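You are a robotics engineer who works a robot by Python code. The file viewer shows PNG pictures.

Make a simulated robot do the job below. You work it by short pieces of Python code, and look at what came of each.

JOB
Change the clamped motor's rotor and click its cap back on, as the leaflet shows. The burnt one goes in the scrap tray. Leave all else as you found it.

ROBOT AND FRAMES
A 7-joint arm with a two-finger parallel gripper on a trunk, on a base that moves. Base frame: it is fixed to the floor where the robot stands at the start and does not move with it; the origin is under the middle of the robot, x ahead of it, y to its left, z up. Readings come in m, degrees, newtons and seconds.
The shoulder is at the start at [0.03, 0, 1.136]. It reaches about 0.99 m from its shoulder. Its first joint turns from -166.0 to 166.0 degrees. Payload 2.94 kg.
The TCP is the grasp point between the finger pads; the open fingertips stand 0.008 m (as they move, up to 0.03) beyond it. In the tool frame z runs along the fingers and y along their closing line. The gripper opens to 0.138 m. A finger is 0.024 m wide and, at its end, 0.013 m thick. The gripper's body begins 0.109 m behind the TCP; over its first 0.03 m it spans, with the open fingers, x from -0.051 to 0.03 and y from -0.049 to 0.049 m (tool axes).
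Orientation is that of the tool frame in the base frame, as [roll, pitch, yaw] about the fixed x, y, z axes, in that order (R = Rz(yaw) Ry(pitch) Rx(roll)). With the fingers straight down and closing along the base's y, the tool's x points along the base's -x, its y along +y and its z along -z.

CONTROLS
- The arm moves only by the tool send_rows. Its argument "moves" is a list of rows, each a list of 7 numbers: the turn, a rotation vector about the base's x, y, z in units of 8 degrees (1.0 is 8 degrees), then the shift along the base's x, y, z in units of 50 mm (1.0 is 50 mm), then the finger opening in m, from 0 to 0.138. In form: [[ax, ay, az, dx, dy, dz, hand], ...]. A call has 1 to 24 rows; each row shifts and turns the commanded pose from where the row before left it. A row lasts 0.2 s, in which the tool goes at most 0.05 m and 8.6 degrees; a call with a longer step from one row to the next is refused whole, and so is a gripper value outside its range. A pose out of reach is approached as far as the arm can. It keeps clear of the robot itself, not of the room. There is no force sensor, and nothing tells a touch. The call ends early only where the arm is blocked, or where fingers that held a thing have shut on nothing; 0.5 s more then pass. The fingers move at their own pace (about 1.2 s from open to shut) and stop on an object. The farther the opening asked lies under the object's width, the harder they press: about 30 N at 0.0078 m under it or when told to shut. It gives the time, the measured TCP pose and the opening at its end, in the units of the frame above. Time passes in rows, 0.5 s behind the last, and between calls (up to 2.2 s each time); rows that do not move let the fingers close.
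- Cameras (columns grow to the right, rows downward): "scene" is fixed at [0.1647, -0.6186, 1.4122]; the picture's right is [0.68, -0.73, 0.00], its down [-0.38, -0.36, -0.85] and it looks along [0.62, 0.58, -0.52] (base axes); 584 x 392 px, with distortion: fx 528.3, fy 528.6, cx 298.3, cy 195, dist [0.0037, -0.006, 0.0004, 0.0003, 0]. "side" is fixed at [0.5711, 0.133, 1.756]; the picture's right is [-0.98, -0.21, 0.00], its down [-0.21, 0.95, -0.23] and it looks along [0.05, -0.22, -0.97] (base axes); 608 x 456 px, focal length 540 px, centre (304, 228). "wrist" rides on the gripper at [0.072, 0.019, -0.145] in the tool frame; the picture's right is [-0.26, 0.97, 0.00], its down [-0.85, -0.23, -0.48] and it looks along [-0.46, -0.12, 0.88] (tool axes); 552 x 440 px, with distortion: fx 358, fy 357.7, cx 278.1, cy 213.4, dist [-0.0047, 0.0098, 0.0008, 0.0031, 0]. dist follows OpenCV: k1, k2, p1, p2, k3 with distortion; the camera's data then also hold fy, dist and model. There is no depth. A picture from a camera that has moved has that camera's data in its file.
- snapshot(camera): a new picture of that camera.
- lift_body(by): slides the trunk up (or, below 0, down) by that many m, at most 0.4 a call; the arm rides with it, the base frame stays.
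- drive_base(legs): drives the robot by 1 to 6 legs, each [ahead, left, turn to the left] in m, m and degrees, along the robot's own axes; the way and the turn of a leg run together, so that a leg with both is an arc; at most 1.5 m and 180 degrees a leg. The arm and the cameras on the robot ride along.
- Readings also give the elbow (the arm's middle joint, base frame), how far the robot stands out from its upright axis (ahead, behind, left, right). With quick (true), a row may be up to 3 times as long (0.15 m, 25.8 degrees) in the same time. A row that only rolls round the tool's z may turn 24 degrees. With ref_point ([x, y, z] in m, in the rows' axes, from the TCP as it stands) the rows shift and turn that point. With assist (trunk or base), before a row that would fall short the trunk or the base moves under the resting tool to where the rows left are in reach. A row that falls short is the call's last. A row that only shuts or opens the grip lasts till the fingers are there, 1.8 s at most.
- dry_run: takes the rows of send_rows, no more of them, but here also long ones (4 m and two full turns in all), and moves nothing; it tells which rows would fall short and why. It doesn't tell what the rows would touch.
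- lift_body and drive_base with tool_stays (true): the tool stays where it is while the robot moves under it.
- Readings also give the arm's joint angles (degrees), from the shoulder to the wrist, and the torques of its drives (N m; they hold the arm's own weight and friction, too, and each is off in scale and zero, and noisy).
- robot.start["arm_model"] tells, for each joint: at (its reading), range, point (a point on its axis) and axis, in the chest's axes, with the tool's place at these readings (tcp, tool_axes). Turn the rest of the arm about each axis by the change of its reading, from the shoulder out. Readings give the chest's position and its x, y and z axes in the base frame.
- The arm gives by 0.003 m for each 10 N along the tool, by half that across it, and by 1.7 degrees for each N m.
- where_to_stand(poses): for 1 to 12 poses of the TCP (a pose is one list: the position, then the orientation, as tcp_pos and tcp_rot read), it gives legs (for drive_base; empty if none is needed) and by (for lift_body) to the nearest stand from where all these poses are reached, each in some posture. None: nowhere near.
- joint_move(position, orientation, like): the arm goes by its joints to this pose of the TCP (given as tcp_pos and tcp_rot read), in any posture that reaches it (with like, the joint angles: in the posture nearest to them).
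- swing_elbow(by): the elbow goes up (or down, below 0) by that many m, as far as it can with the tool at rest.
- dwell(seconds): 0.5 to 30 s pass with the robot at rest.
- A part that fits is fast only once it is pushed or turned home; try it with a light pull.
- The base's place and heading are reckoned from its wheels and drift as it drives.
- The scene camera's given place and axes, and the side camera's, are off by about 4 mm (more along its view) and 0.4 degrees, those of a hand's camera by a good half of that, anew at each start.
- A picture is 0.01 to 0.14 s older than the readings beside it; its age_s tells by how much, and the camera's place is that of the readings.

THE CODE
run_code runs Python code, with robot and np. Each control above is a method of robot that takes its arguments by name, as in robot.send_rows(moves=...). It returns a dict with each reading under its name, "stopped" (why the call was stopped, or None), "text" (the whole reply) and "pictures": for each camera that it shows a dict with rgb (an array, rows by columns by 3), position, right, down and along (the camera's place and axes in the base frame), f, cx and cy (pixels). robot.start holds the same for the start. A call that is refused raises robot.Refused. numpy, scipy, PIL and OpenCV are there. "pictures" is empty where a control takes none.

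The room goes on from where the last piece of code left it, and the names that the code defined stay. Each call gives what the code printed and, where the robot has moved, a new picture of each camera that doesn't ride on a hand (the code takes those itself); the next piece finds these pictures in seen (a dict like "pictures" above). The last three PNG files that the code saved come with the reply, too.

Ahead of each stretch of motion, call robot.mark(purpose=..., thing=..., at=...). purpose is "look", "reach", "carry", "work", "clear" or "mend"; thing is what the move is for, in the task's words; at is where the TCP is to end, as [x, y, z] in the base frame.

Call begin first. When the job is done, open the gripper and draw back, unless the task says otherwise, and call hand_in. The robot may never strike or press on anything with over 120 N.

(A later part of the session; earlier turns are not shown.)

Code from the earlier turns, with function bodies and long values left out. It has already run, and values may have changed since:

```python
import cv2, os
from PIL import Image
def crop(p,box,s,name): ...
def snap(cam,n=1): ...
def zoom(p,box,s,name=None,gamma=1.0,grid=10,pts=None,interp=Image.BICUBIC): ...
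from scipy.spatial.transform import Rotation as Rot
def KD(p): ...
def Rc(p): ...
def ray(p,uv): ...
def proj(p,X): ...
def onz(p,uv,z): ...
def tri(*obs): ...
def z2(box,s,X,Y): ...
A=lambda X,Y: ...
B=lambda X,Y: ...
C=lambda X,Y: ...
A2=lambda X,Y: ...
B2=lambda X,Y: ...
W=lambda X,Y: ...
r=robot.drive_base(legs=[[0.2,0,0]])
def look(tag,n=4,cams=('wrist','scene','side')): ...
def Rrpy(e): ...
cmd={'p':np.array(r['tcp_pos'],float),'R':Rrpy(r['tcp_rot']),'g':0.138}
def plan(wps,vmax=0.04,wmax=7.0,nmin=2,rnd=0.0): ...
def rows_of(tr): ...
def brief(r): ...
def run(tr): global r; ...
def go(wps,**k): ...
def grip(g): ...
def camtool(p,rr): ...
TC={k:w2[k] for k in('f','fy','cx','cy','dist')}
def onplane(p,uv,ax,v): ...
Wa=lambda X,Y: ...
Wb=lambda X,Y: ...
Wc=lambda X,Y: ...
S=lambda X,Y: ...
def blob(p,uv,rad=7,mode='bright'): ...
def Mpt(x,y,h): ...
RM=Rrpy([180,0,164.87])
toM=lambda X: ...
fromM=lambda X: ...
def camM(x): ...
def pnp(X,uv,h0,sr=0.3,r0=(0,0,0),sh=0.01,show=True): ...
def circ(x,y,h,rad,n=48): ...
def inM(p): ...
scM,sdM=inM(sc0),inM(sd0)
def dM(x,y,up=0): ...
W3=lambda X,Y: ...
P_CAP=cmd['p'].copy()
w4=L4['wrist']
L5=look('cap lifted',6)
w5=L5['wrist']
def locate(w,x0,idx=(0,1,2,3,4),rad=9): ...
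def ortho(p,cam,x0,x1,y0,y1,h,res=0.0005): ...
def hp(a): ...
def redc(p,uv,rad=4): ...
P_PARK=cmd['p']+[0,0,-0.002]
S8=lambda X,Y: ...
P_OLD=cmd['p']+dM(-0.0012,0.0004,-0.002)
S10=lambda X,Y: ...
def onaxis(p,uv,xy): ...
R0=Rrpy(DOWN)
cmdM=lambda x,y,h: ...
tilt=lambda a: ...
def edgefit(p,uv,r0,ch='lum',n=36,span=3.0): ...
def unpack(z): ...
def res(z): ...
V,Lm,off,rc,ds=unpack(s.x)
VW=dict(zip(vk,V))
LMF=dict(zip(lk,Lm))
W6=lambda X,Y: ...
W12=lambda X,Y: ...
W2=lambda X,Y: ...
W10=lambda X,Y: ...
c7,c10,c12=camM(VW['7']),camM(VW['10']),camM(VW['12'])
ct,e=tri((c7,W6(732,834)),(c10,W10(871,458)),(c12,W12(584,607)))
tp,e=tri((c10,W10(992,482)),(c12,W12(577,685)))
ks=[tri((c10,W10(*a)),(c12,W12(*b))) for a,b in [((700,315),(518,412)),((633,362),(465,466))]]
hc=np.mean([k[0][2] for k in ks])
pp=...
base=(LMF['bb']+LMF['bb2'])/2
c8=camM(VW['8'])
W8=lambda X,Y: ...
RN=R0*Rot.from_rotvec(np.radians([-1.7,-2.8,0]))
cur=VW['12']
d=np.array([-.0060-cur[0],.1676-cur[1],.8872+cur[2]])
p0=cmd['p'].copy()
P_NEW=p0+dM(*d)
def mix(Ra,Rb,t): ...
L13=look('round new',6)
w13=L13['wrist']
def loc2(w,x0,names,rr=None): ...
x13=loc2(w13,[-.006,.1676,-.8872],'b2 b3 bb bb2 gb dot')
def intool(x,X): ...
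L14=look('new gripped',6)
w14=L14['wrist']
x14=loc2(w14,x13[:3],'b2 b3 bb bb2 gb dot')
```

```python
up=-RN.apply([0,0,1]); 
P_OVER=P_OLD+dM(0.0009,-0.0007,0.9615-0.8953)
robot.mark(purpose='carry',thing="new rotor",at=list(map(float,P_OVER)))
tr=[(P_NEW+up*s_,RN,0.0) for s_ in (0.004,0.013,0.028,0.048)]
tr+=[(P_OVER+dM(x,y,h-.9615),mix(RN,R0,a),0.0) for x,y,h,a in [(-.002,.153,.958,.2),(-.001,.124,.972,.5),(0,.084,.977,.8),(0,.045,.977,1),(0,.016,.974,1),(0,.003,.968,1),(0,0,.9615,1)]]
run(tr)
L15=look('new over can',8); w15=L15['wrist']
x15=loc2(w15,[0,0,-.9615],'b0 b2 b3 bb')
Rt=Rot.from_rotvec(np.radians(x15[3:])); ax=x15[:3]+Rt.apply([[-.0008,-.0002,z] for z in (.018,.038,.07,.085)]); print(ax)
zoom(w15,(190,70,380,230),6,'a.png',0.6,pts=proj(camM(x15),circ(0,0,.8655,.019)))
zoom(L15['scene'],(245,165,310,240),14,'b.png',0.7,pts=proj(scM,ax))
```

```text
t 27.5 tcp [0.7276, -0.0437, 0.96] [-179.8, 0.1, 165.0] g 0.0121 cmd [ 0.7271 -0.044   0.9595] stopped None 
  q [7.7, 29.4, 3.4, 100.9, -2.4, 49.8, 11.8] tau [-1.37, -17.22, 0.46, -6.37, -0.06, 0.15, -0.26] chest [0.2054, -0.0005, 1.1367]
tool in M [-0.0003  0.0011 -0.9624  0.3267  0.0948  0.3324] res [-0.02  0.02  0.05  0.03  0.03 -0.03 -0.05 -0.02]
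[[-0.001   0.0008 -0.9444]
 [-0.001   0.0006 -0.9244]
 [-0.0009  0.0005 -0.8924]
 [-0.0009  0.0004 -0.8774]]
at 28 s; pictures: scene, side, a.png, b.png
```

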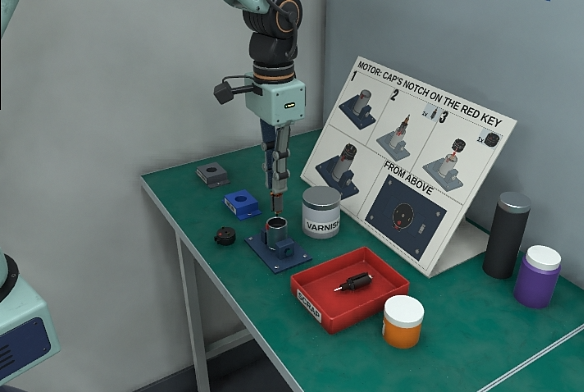

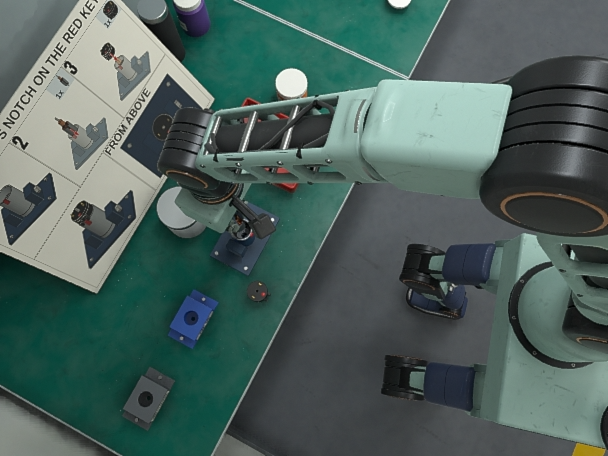

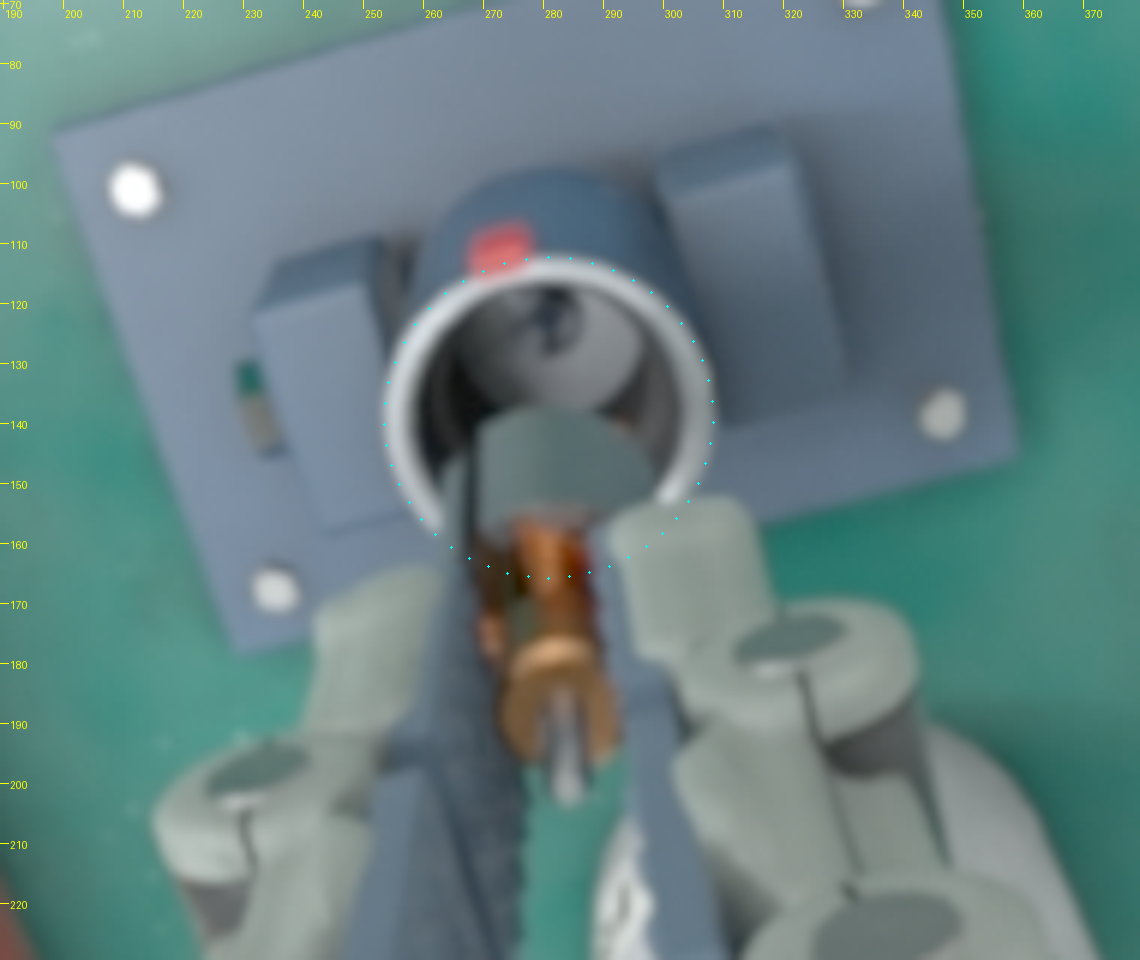

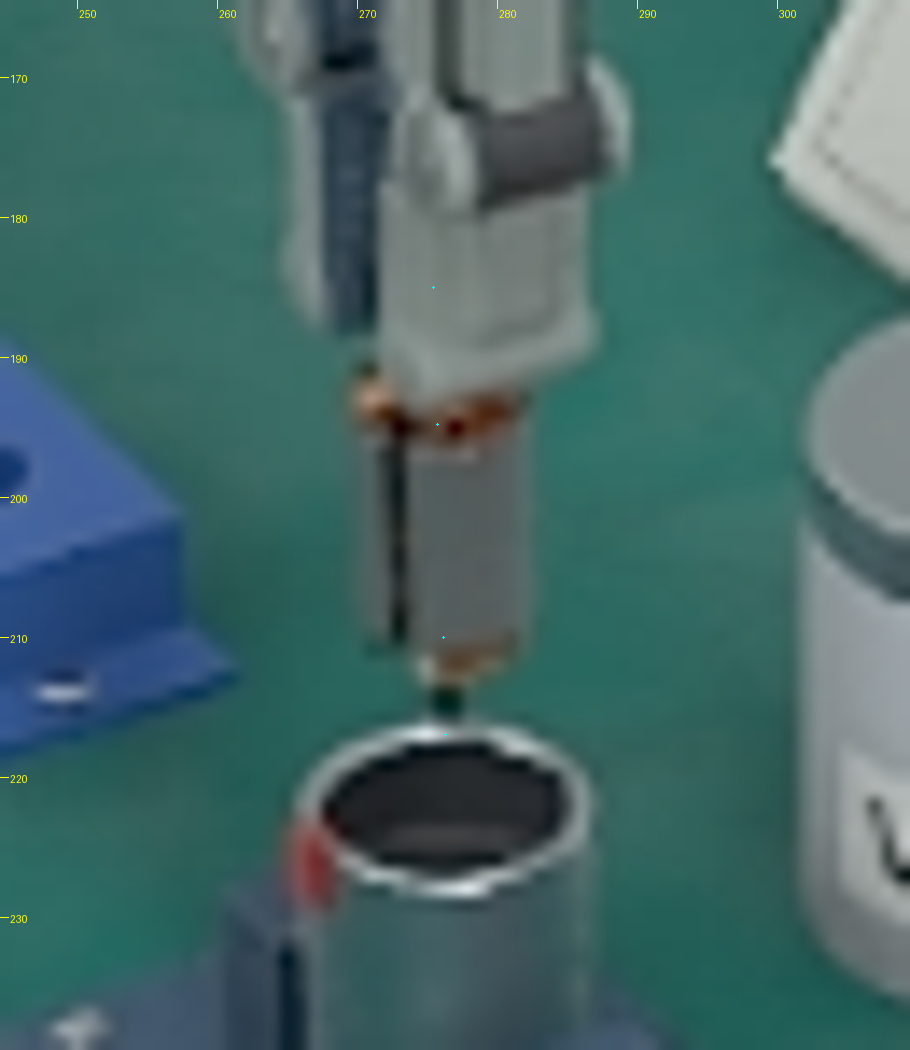

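```python
p0=cmd['p'].copy(); d=np.array([.0011,-.0005,.930+x15[2]])
robot.mark(purpose='carry',thing="new rotor",at=list(map(float,p0+dM(d[0],d[1],.893+x15[2]))))
run([(p0+dM(d[0]*a,d[1]*a,d[2]*t),R0,0.0) for t,a in [(.15,.6),(.45,1),(.78,1),(1,1)]])
L16=look('new in mouth',6); w16=L16['wrist']
x16=loc2(w16,[0,0,-.930],'b0 b2 b3 bb')
def rotor_ax(x): return x[:3]+Rot.from_rotvec(np.radians(x[3:])).apply([[-.0009,-.0002,z] for z in (.018,.038,.07,.085)])
print(rotor_ax(x16))
zoom(w16,(190,70,380,230),6,'a.png',0.6,pts=proj(camM(x16),circ(0,0,.8655,.019)))
```

```text
t 28.7 tcp [0.7262, -0.0448, 0.9253] [-179.8, 0.0, 165.0] g 0.0121 cmd [ 0.7259 -0.0441  0.9271] stopped None 
  q [7.5, 32.5, 3.1, 102.5, -2.6, 45.1, 11.9] tau [-1.67, -17.59, 0.8, -6.05, -0.06, 0.08, -0.22] chest [0.2054, -0.0004, 1.1367]
tool in M [ 0.0013  0.0004 -0.9281  0.3247  0.194   0.3941] res [-0.03  0.    0.06 -0.    0.03 -0.03 -0.05  0.03]
[[ 0.0004  0.0001 -0.9101]
 [ 0.0005 -0.     -0.8901]
 [ 0.0006 -0.0002 -0.8581]
 [ 0.0007 -0.0003 -0.8431]]
at 29 s; pictures: scene, side, a.png
```

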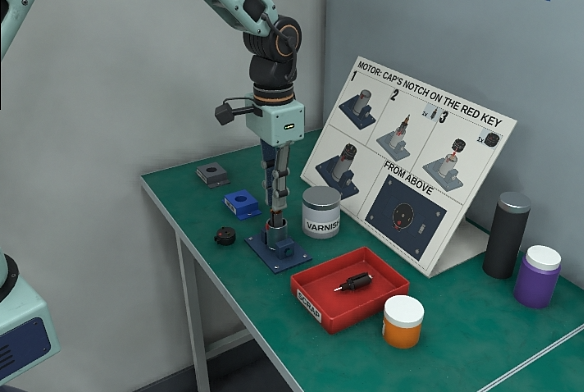

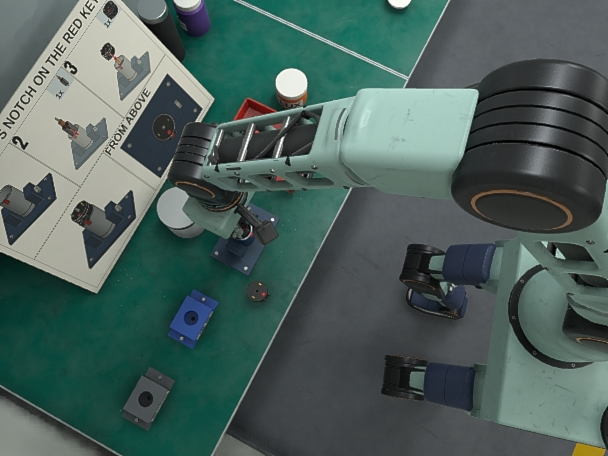

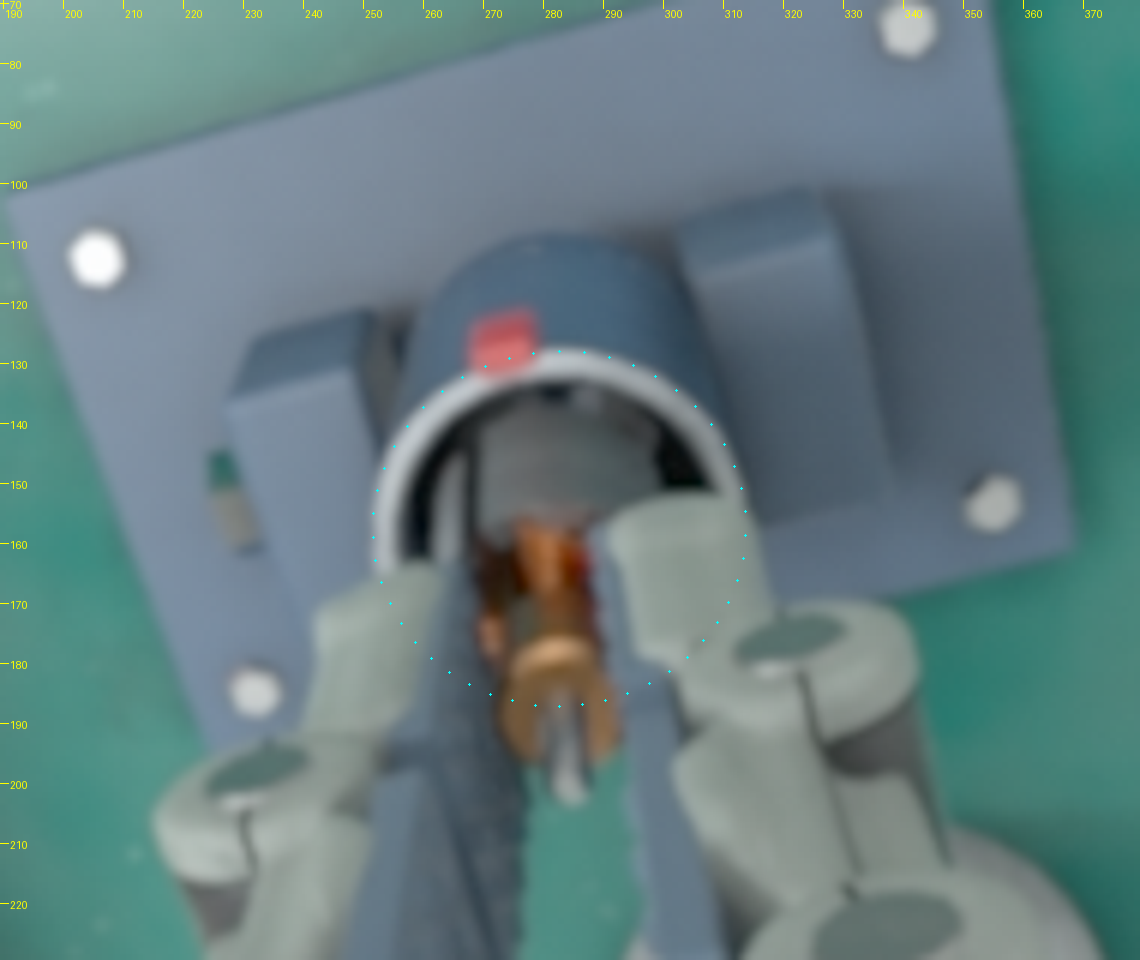

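```python
p0=cmd['p']+dM(-.0003,.0001,0)
run([(np.r_[p0[:2],z],R0,0.0) for z in (0.923,0.917,0.910,0.904,0.899,0.895,0.8925,0.8912)])
L17=look('new seated',6); w17=L17['wrist']
x17=loc2(w17,[0,0,-.894],'b0 b2 b3 bb')
print(rotor_ax(x17))
zoom(w17,(190,90,380,250),6,'a.png',0.6,pts=proj(camM(x17),np.r_[circ(0,0,.8655,.019),circ(0,0,.8753,.006,16),circ(0,0,.8897,.002,8)]))
zoom(L17['scene'],(240,185,315,275),12,'b.png',0.7)
```

```text
t 30.6 tcp [0.7263, -0.0444, 0.8924] [-179.8, 0.1, 165.0] g 0.0121 cmd [ 0.7262 -0.0441  0.8912] stopped None 
  q [7.2, 36.2, 2.8, 103.2, -2.8, 40.7, 12.1] tau [-0.58, -16.48, 1.02, -5.25, 0.09, 0.21, -0.37] chest [0.2052, -0.0004, 1.1368]
tool in M [ 0.0014  0.001  -0.8939  0.306   0.1091  0.2988] res [-0.03 -0.    0.02 -0.06 -0.01  0.1   0.02 -0.05]
[[ 0.0006  0.0007 -0.8759]
 [ 0.0006  0.0006 -0.8559]
 [ 0.0007  0.0004 -0.8239]
 [ 0.0007  0.0003 -0.8089]]
at 31 s; pictures: scene, side, a.png, b.png
```

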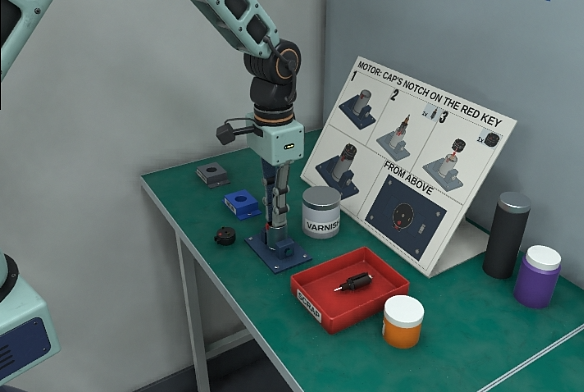

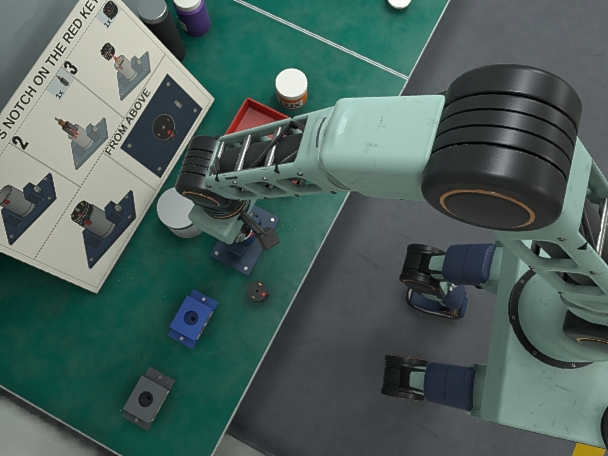

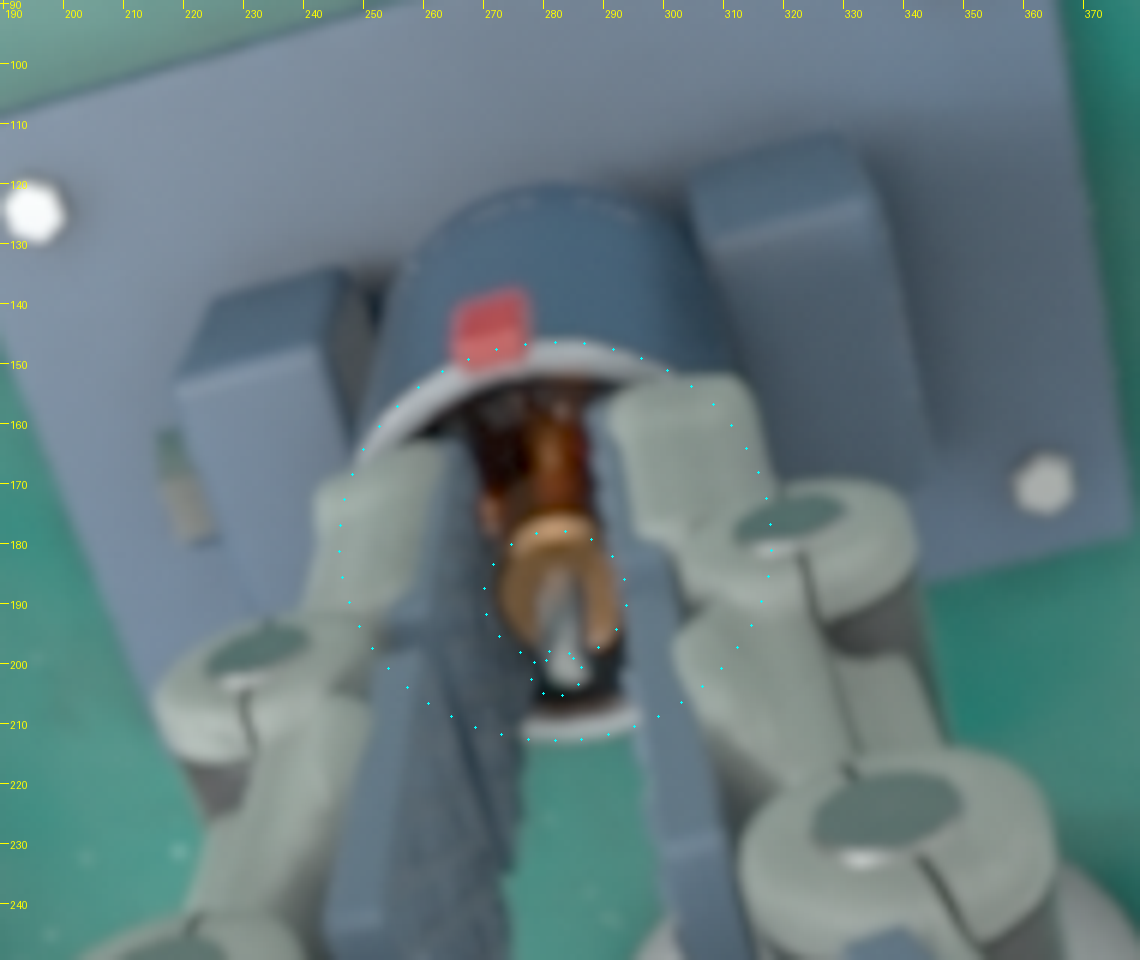

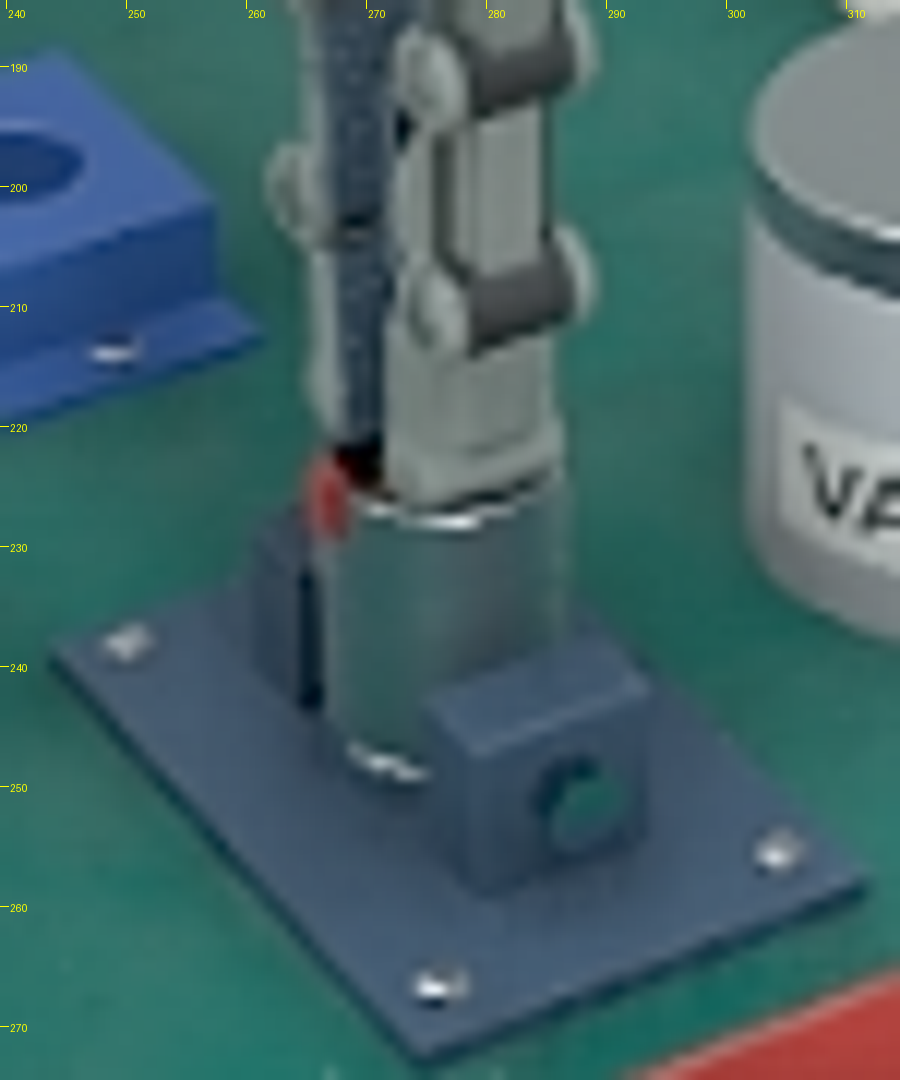

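```python
tgt=cmd['p']+dM(-.0005,-.0007,-.002)
robot.mark(purpose='work',thing="new rotor",at=list(map(float,tgt)))
run([(tgt,R0,0.0)])
L18=look('new pressed',6); w18=L18['wrist']
x18=loc2(w18,[0,0,-.894],'b0 b2 b3 bb')
print(rotor_ax(x18))
zoom(w18,(190,90,380,250),6,'a.png',0.6,pts=proj(camM(x18),np.r_[circ(0,0,.8655,.019),circ(0,0,.8753,.006,16),circ(0,0,.8897,.002,8)]))
```

```text
t 30.9 tcp [0.7263, -0.0445, 0.8923] [180.0, 0.0, 165.1] g 0.0121 cmd [ 0.7265 -0.0449  0.8892] stopped None 
  q [7.5, 36.2, 2.9, 103.2, -2.6, 40.7, 11.9] tau [0.38, -14.92, 0.03, -4.32, -0.38, 0.12, -0.36] chest [0.205, -0.0002, 1.1368]
tool in M [ 0.0011  0.0009 -0.8938  0.1014  0.2439  0.2877] res [-0.08 -0.11 -0.1  -0.08  0.13  0.33  0.03 -0.16]
[[ 0.0003  0.0006 -0.8758]
 [ 0.0004  0.0006 -0.8558]
 [ 0.0005  0.0005 -0.8238]
 [ 0.0006  0.0005 -0.8088]]
at 31 s; pictures: scene, side, a.png
```

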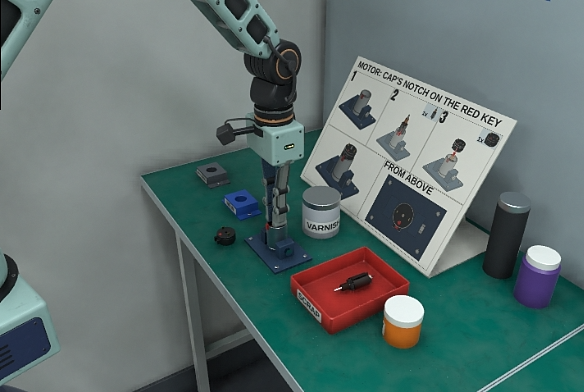

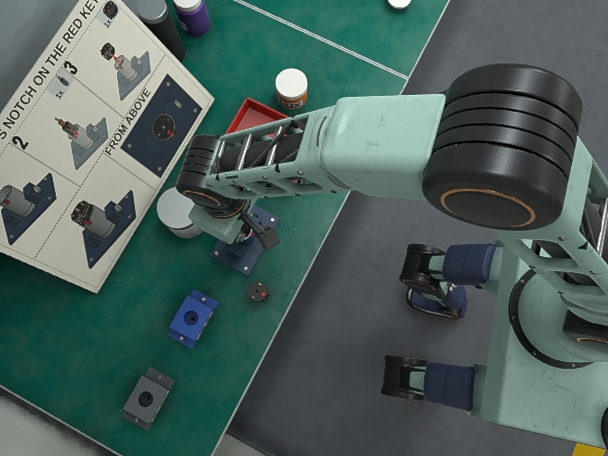

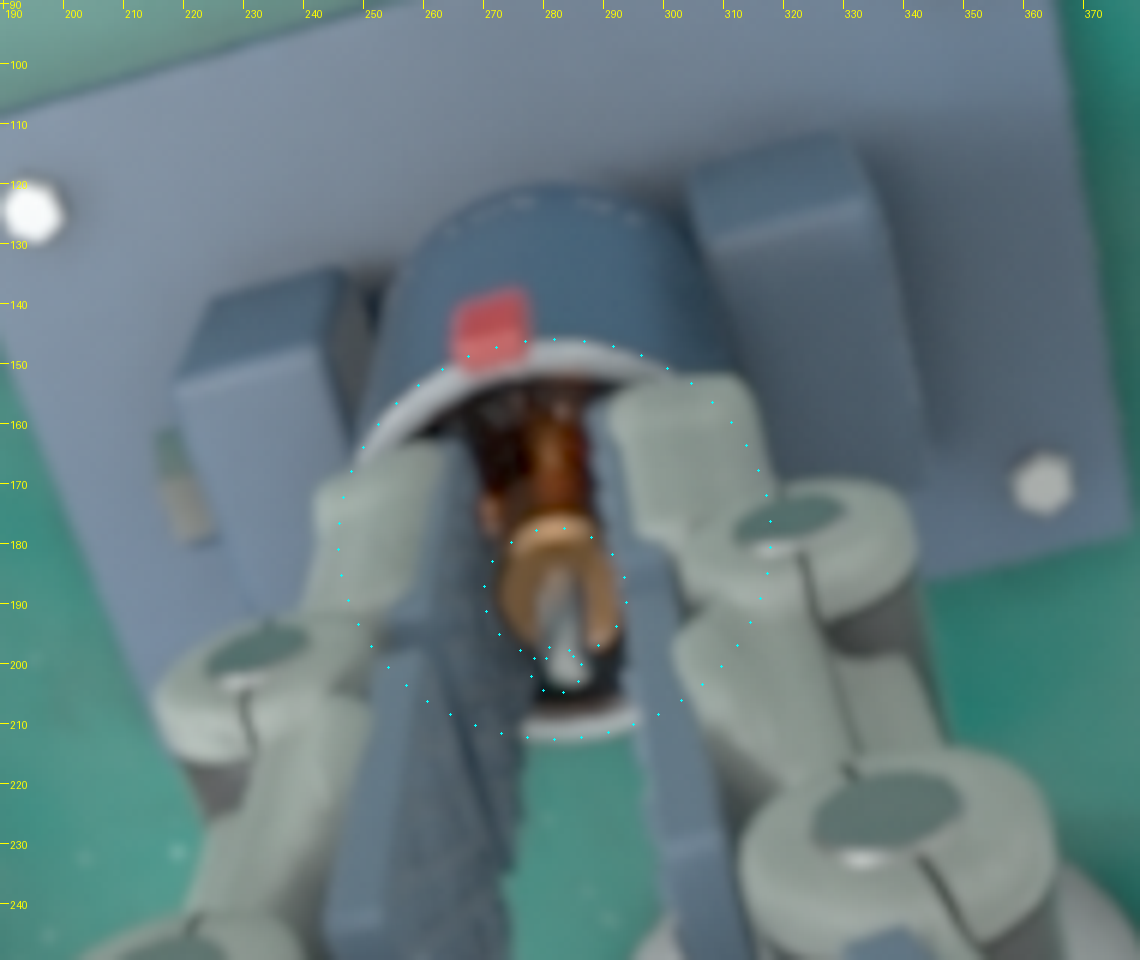

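```python
tgt=cmd['p']+dM(0,0,.003)
robot.mark(purpose='clear',thing="new rotor",at=list(map(float,tgt+[0,0,.04])))
run([(tgt,R0,0.022),(tgt+[0,0,.002],R0,0.030)])
L19=look('new released',6); w19=L19['wrist']
x19=loc2(w19,[0,0,-.896],'b0 b3 bb')
zoom(w19,(190,90,380,250),6,'a.png',0.6,pts=proj(camM(x19),np.r_[circ(0,0,.8655,.019),circ(0,0,.8753,.006,16),circ(0,0,.8897,.002,8)]))
```

```text
t 31.6 tcp [0.7262, -0.0439, 0.8934] [180.0, 0.0, 165.0] g 0.0301 cmd [ 0.7265 -0.0449  0.8942] stopped None 
  q [7.6, 35.9, 3.0, 103.3, -2.6, 40.9, 11.8] tau [-1.38, -16.8, 0.79, -5.68, -0.07, 0.3, -0.27] chest [0.2053, -0.0005, 1.1367]
tool in M [ 0.0013  0.     -0.8955  0.1463  0.2243  0.3576] res [-0.08 -0.08  0.12  0.21 -0.04 -0.14]
at 32 s; pictures: scene, side, a.png
```

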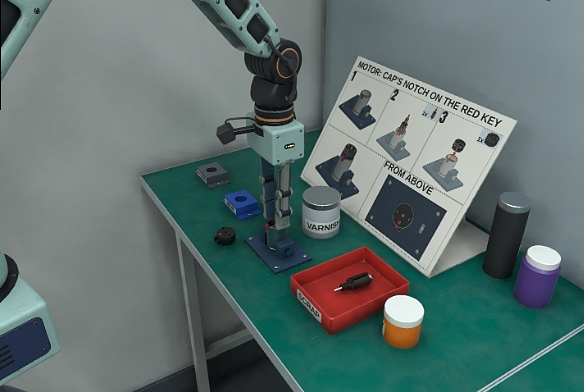

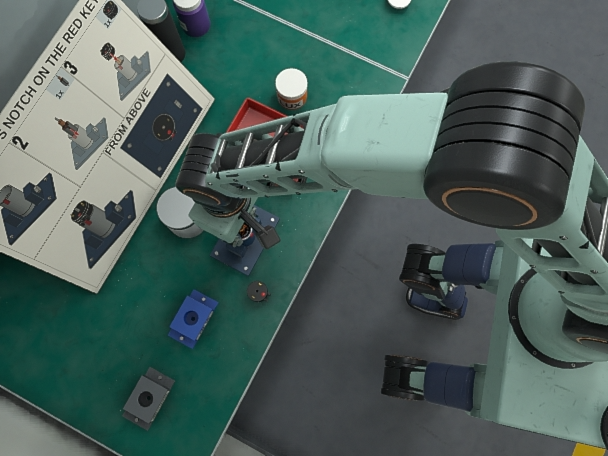

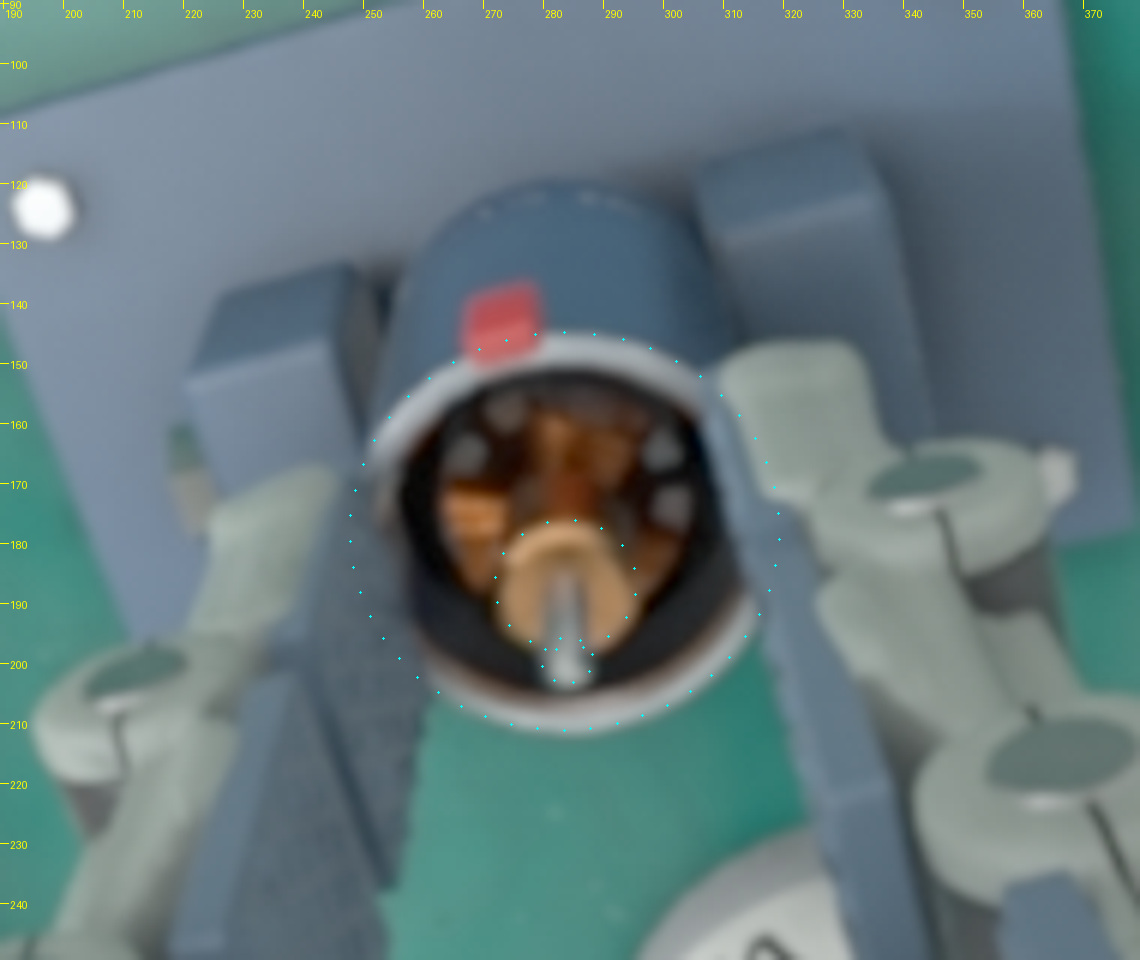

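```python
P_RE=P_PARK+dM(0.0002,0,0.0045)
robot.mark(purpose='reach',thing="motor's cap",at=list(map(float,P_RE)))
p0=cmd['p'].copy()
tr=[(p0+[0,0,.010],R0,.034),(p0+dM(.002,0,.026),R0,.042)]
tr+=[(P_CAP+dM(*q),R0,0.050) for q in [(0.016,0.012,0.040),(0.038,0.038,0.038),(0.058,0.062,0.018),(0.067,0.073,-0.010),(0.0682,0.075,-0.035),(0.0682,0.075,-0.051)]]+[(P_RE,R0,.050)]
run(tr)
L20=look('round cap 2',8); w20=L20['wrist']
x20=loc2(w20,[.068,.077,-.8396],'b0 b2 b3 dot')
print(intool(x20,LMF['dot']),intool(VW['4'],LMF['dot0']))
zoom(w20,(170,90,400,270),5,'a.png',0.7)
a=zoom(L20['scene'],(255,200,300,240),12,None,0.7); b=zoom(L5['scene'],(255,200,300,240),12,None,0.7)
im=Image.new('RGB',(a.width*2,a.height)); im.paste(a,(0,0)); im.paste(b,(a.width,0)); im.save('b.png')
```

```text
t 33.9 tcp [0.6817, 0.0448, 0.8364] [180.0, 0.0, 165.0] g 0.05 cmd [0.6815 0.0461 0.8363] stopped None 
  q [-3.4, 38.4, 2.7, 112.7, -3.5, 29.0, 23.6] tau [-1.48, -17.38, 0.93, -4.7, 0.0, 0.15, -0.24] chest [0.2053, -0.0005, 1.1367]
tool in M [ 0.0663  0.0753 -0.8385  0.2196  0.2107  0.3984] res [ 0.01  0.13 -0.23 -0.09  0.17  0.05  0.03 -0.07]
[0.0138 0.0017 0.0148] [ 0.0127 -0.0001  0.0134]
at 34 s; pictures: scene, side, a.png, b.png
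```

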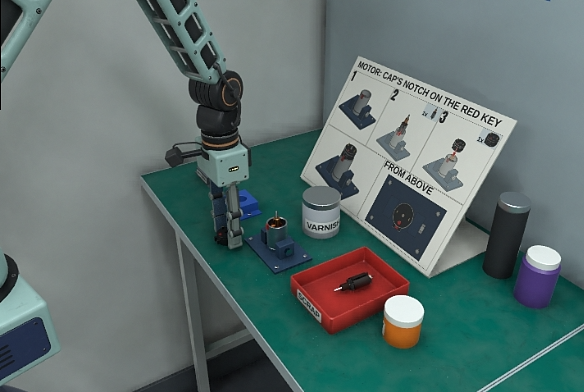

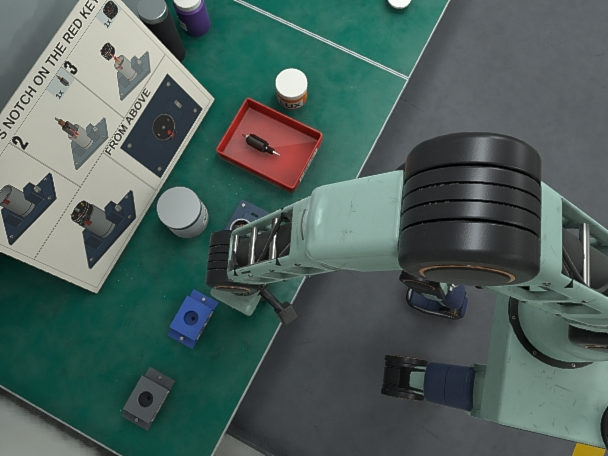

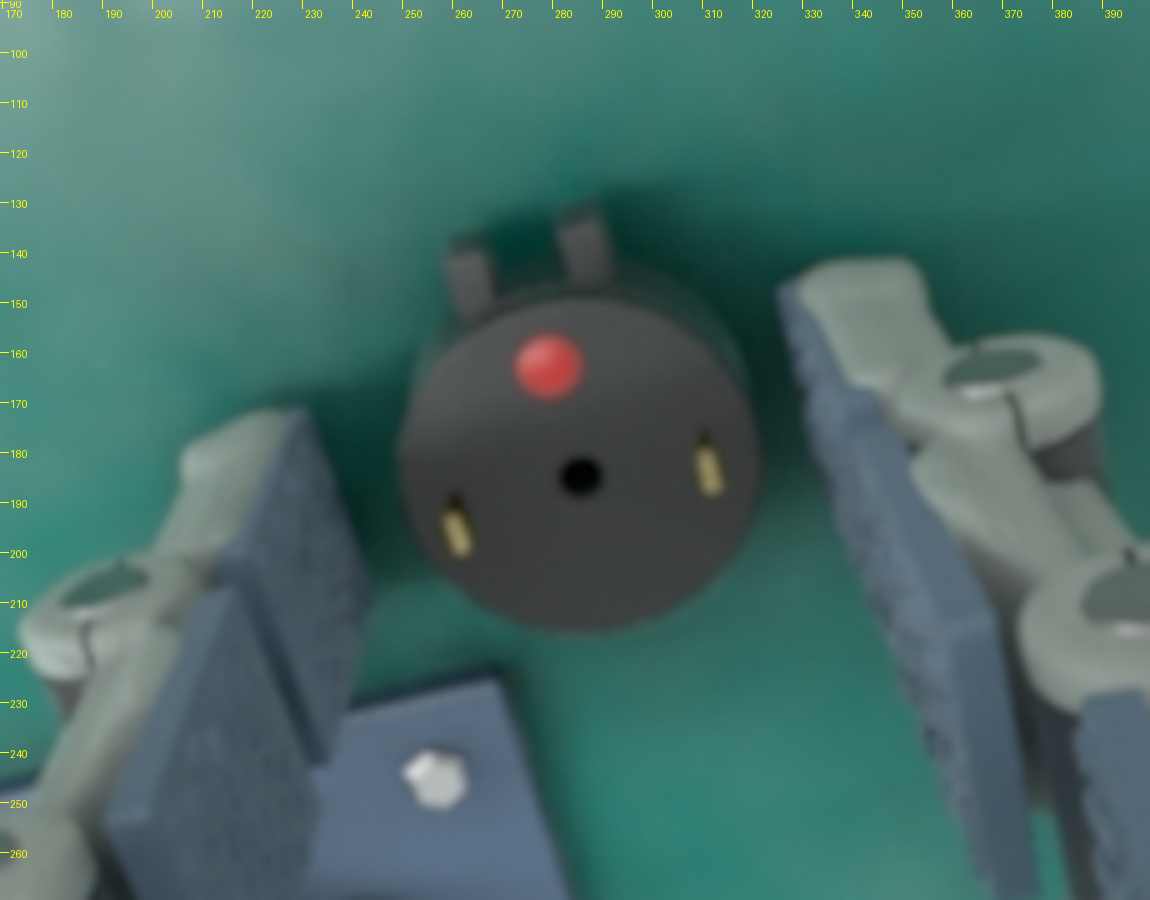

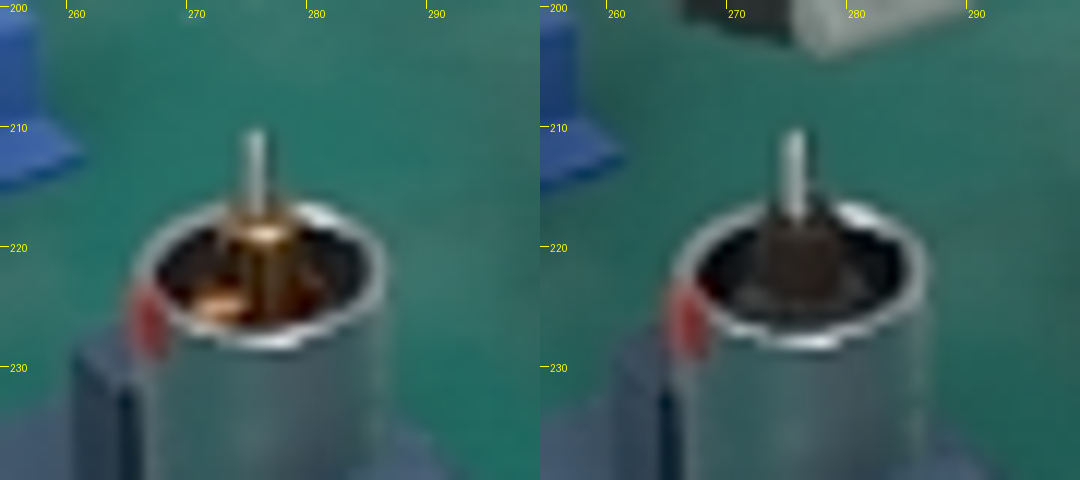

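```python
tgt=cmd['p']+dM(.0015,.0018,.001)
run([(tgt,R0,0.044),(tgt,R0,0.025),(tgt,R0,0.025)])
L21=look('cap gripped 2',8); w21=L21['wrist']
x21=loc2(w21,[.068,.077,-.8395],'b0 b2 b3')
def capfeat(w,z):
    dot=edgefit(w,blob(w,(276,165),10,'red'),6.5,'red',span=2)
    a=w['fl']; y=np.clip((a[...,0]+a[...,1])/2-a[...,2],0,None); out=[]
    for c in (dot+[-18.5,33],dot+[32,21]):
        u0,v0=np.round(c).astype(int); sub=y[v0-8:v0+9,u0-5:u0+6]; sub=np.clip(sub-.4*sub.max(),0,None); ys,xs=np.mgrid[-8:9,-5:6]
        out.append(np.array([u0+(sub*xs).sum()/sub.sum(),v0+(sub*ys).sum()/sub.sum()]))
    D=onz(TC,dot,z); T=[onz(TC,q,z-.004) for q in out]; dd=T[1]-T[0]; m=(T[0]+T[1])/2
    print('dot px',dot,'dot',D,'term mid',m,'gap',np.linalg.norm(dd).round(5),'yaw by terminals',np.degrees(np.arctan2(-dd[0],dd[1])).round(2),'yaw by dot',np.degrees(np.arctan2(D[1]-m[1],.012)).round(2))
    return D
zc=intool(x21,LMF['dot'])[2]; print(intool(x21,LMF['dot']))
D4=capfeat(w4,.0134); D5=capfeat(w5,.0134); D21=capfeat(w21,zc)
zoom(w21,(170,90,400,270),5,'a.png',0.7)
```

```text
t 34.8 tcp [0.6816, 0.0474, 0.8375] [180.0, 0.0, 165.0] g 0.0357 cmd [0.6805 0.0482 0.8373] stopped None 
  q [-3.7, 38.2, 2.7, 112.8, -3.5, 29.1, 23.9] tau [-0.65, -16.45, 0.83, -4.73, -0.04, 0.19, -0.34] chest [0.2053, -0.0004, 1.1367]
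tool in M [ 0.0679  0.0777 -0.84    0.2212  0.2036  0.3546] res [-0.01  0.15 -0.19 -0.02  0.17 -0.12]
[ 0.0122 -0.0007  0.0163]
dot px [276.1507 166.7893] dot [ 0.0127 -0.0001  0.0134] term mid [-0.0001 -0.0003  0.0094] gap 0.02487 yaw by terminals 0.31 yaw by dot 0.74
dot px [276.1742 166.8023] dot [ 0.0127 -0.0001  0.0134] term mid [-0.0001 -0.0002  0.0094] gap 0.02487 yaw by terminals 0.37 yaw by dot 0.66
dot px [276.2361 165.3754] dot [ 0.0123 -0.0002  0.0163] term mid [-0.0003 -0.0003  0.0123] gap 0.02515 yaw by terminals -0.13 yaw by dot 0.54
at 35 s; pictures: scene, side, a.png
```

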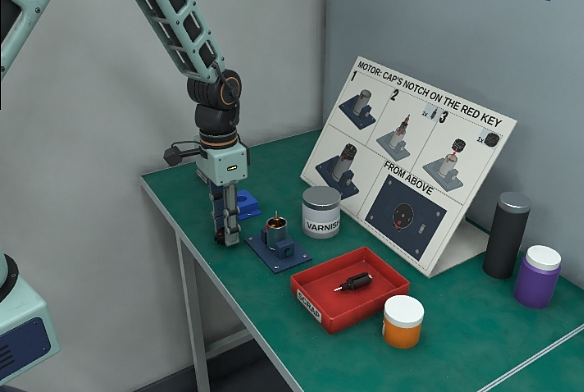

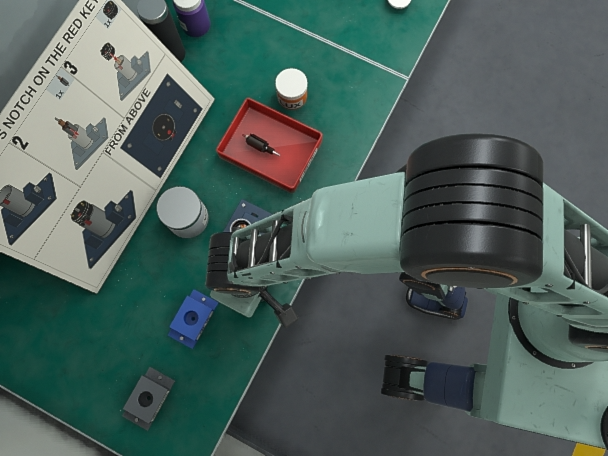

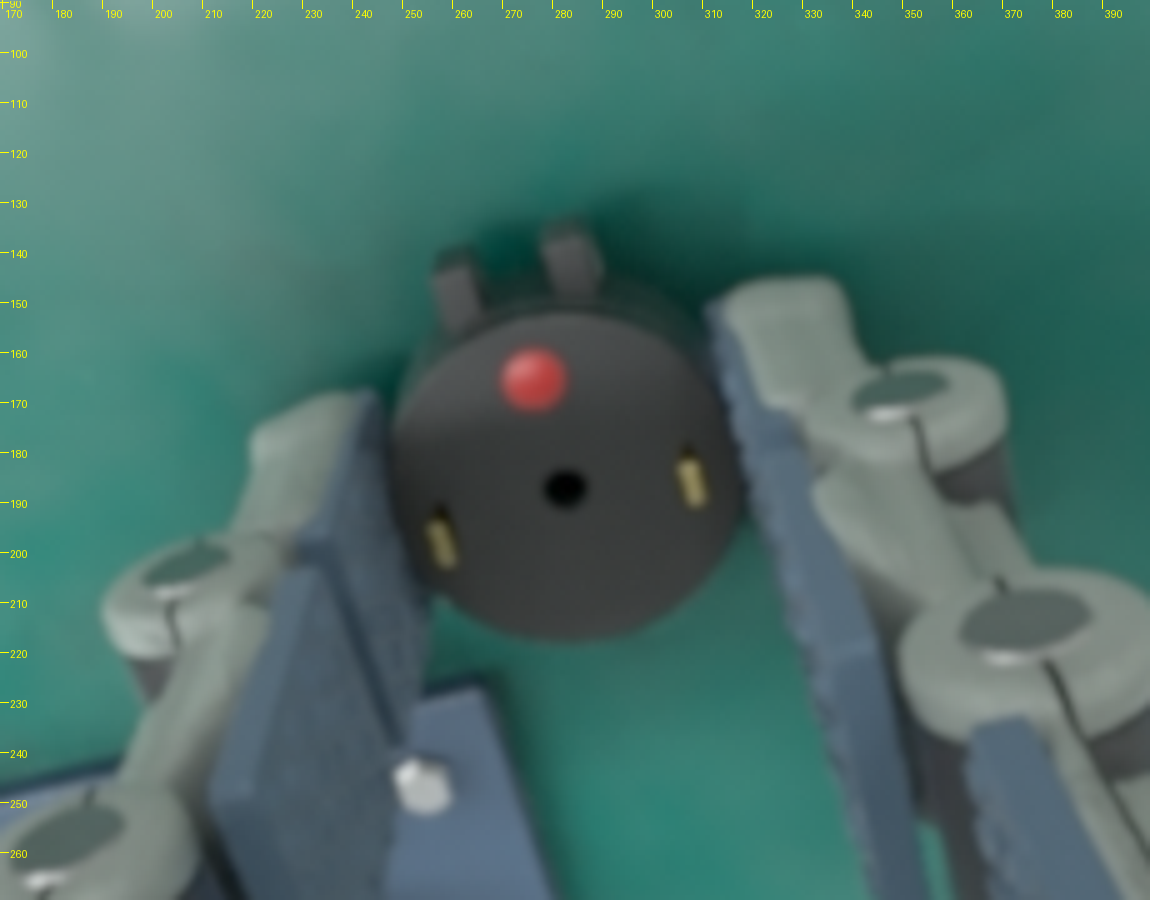

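```python
P_SEAT=np.array([0.7265,-0.0449,0.8975])+dM(-.0023,.0006,0)
robot.mark(purpose='carry',thing="motor's cap",at=list(map(float,P_SEAT)))
p0=cmd['p'].copy()
tr=[(p0+[0,0,.008],R0,.025),(p0+[0,0,.030],R0,.025)]
tr+=[(P_SEAT+dM(*q),R0,0.025) for q in [(0.065,0.073,0.004),(0.053,0.058,0.035),(0.032,0.034,0.051),(0.011,0.011,0.052),(0.001,0.001,0.044),(0,0,0.034)]]
run(tr)
L22=look('cap over',8); w22=L22['wrist']
x22=loc2(w22,[0,0,-.933],'b0 b3 bb')
def capnow(w,x):
    D=capfeat(w,zc); Rt=Rot.from_rotvec(np.radians(x[3:])); e=x[:3]+Rt.apply(D)-LMF['dot0']; print('dot off its seat (mm)',e*1000); return e
e=capnow(w22,x22)
zoom(w22,(170,60,400,260),5,'a.png',0.7)
zoom(L22['scene'],(240,170,315,260),12,'b.png',0.6)
```

```text
t 36.9 tcp [0.728, -0.0456, 0.9331] [180.0, 0.0, 165.0] g 0.0357 cmd [ 0.7289 -0.0449  0.9315] stopped None 
  q [7.0, 32.2, 2.2, 101.9, -1.7, 46.0, 11.0] tau [-1.32, -17.41, 0.51, -6.0, -0.12, 0.05, -0.22] chest [0.2052, -0.0004, 1.1367]
tool in M [-0.0013  0.0001 -0.934   0.1239  0.2089  0.3712] res [-0.06 -0.04  0.08  0.12 -0.03 -0.08]
dot px [276.2399 165.3552] dot [ 0.0124 -0.0002  0.0163] term mid [-0.0004 -0.0003  0.0123] gap 0.02514 yaw by terminals -0.18 yaw by dot 0.54
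dot off its seat (mm) [ -0.8837   0.1195 -35.2677]
at 37 s; pictures: scene, side, a.png, b.png
```

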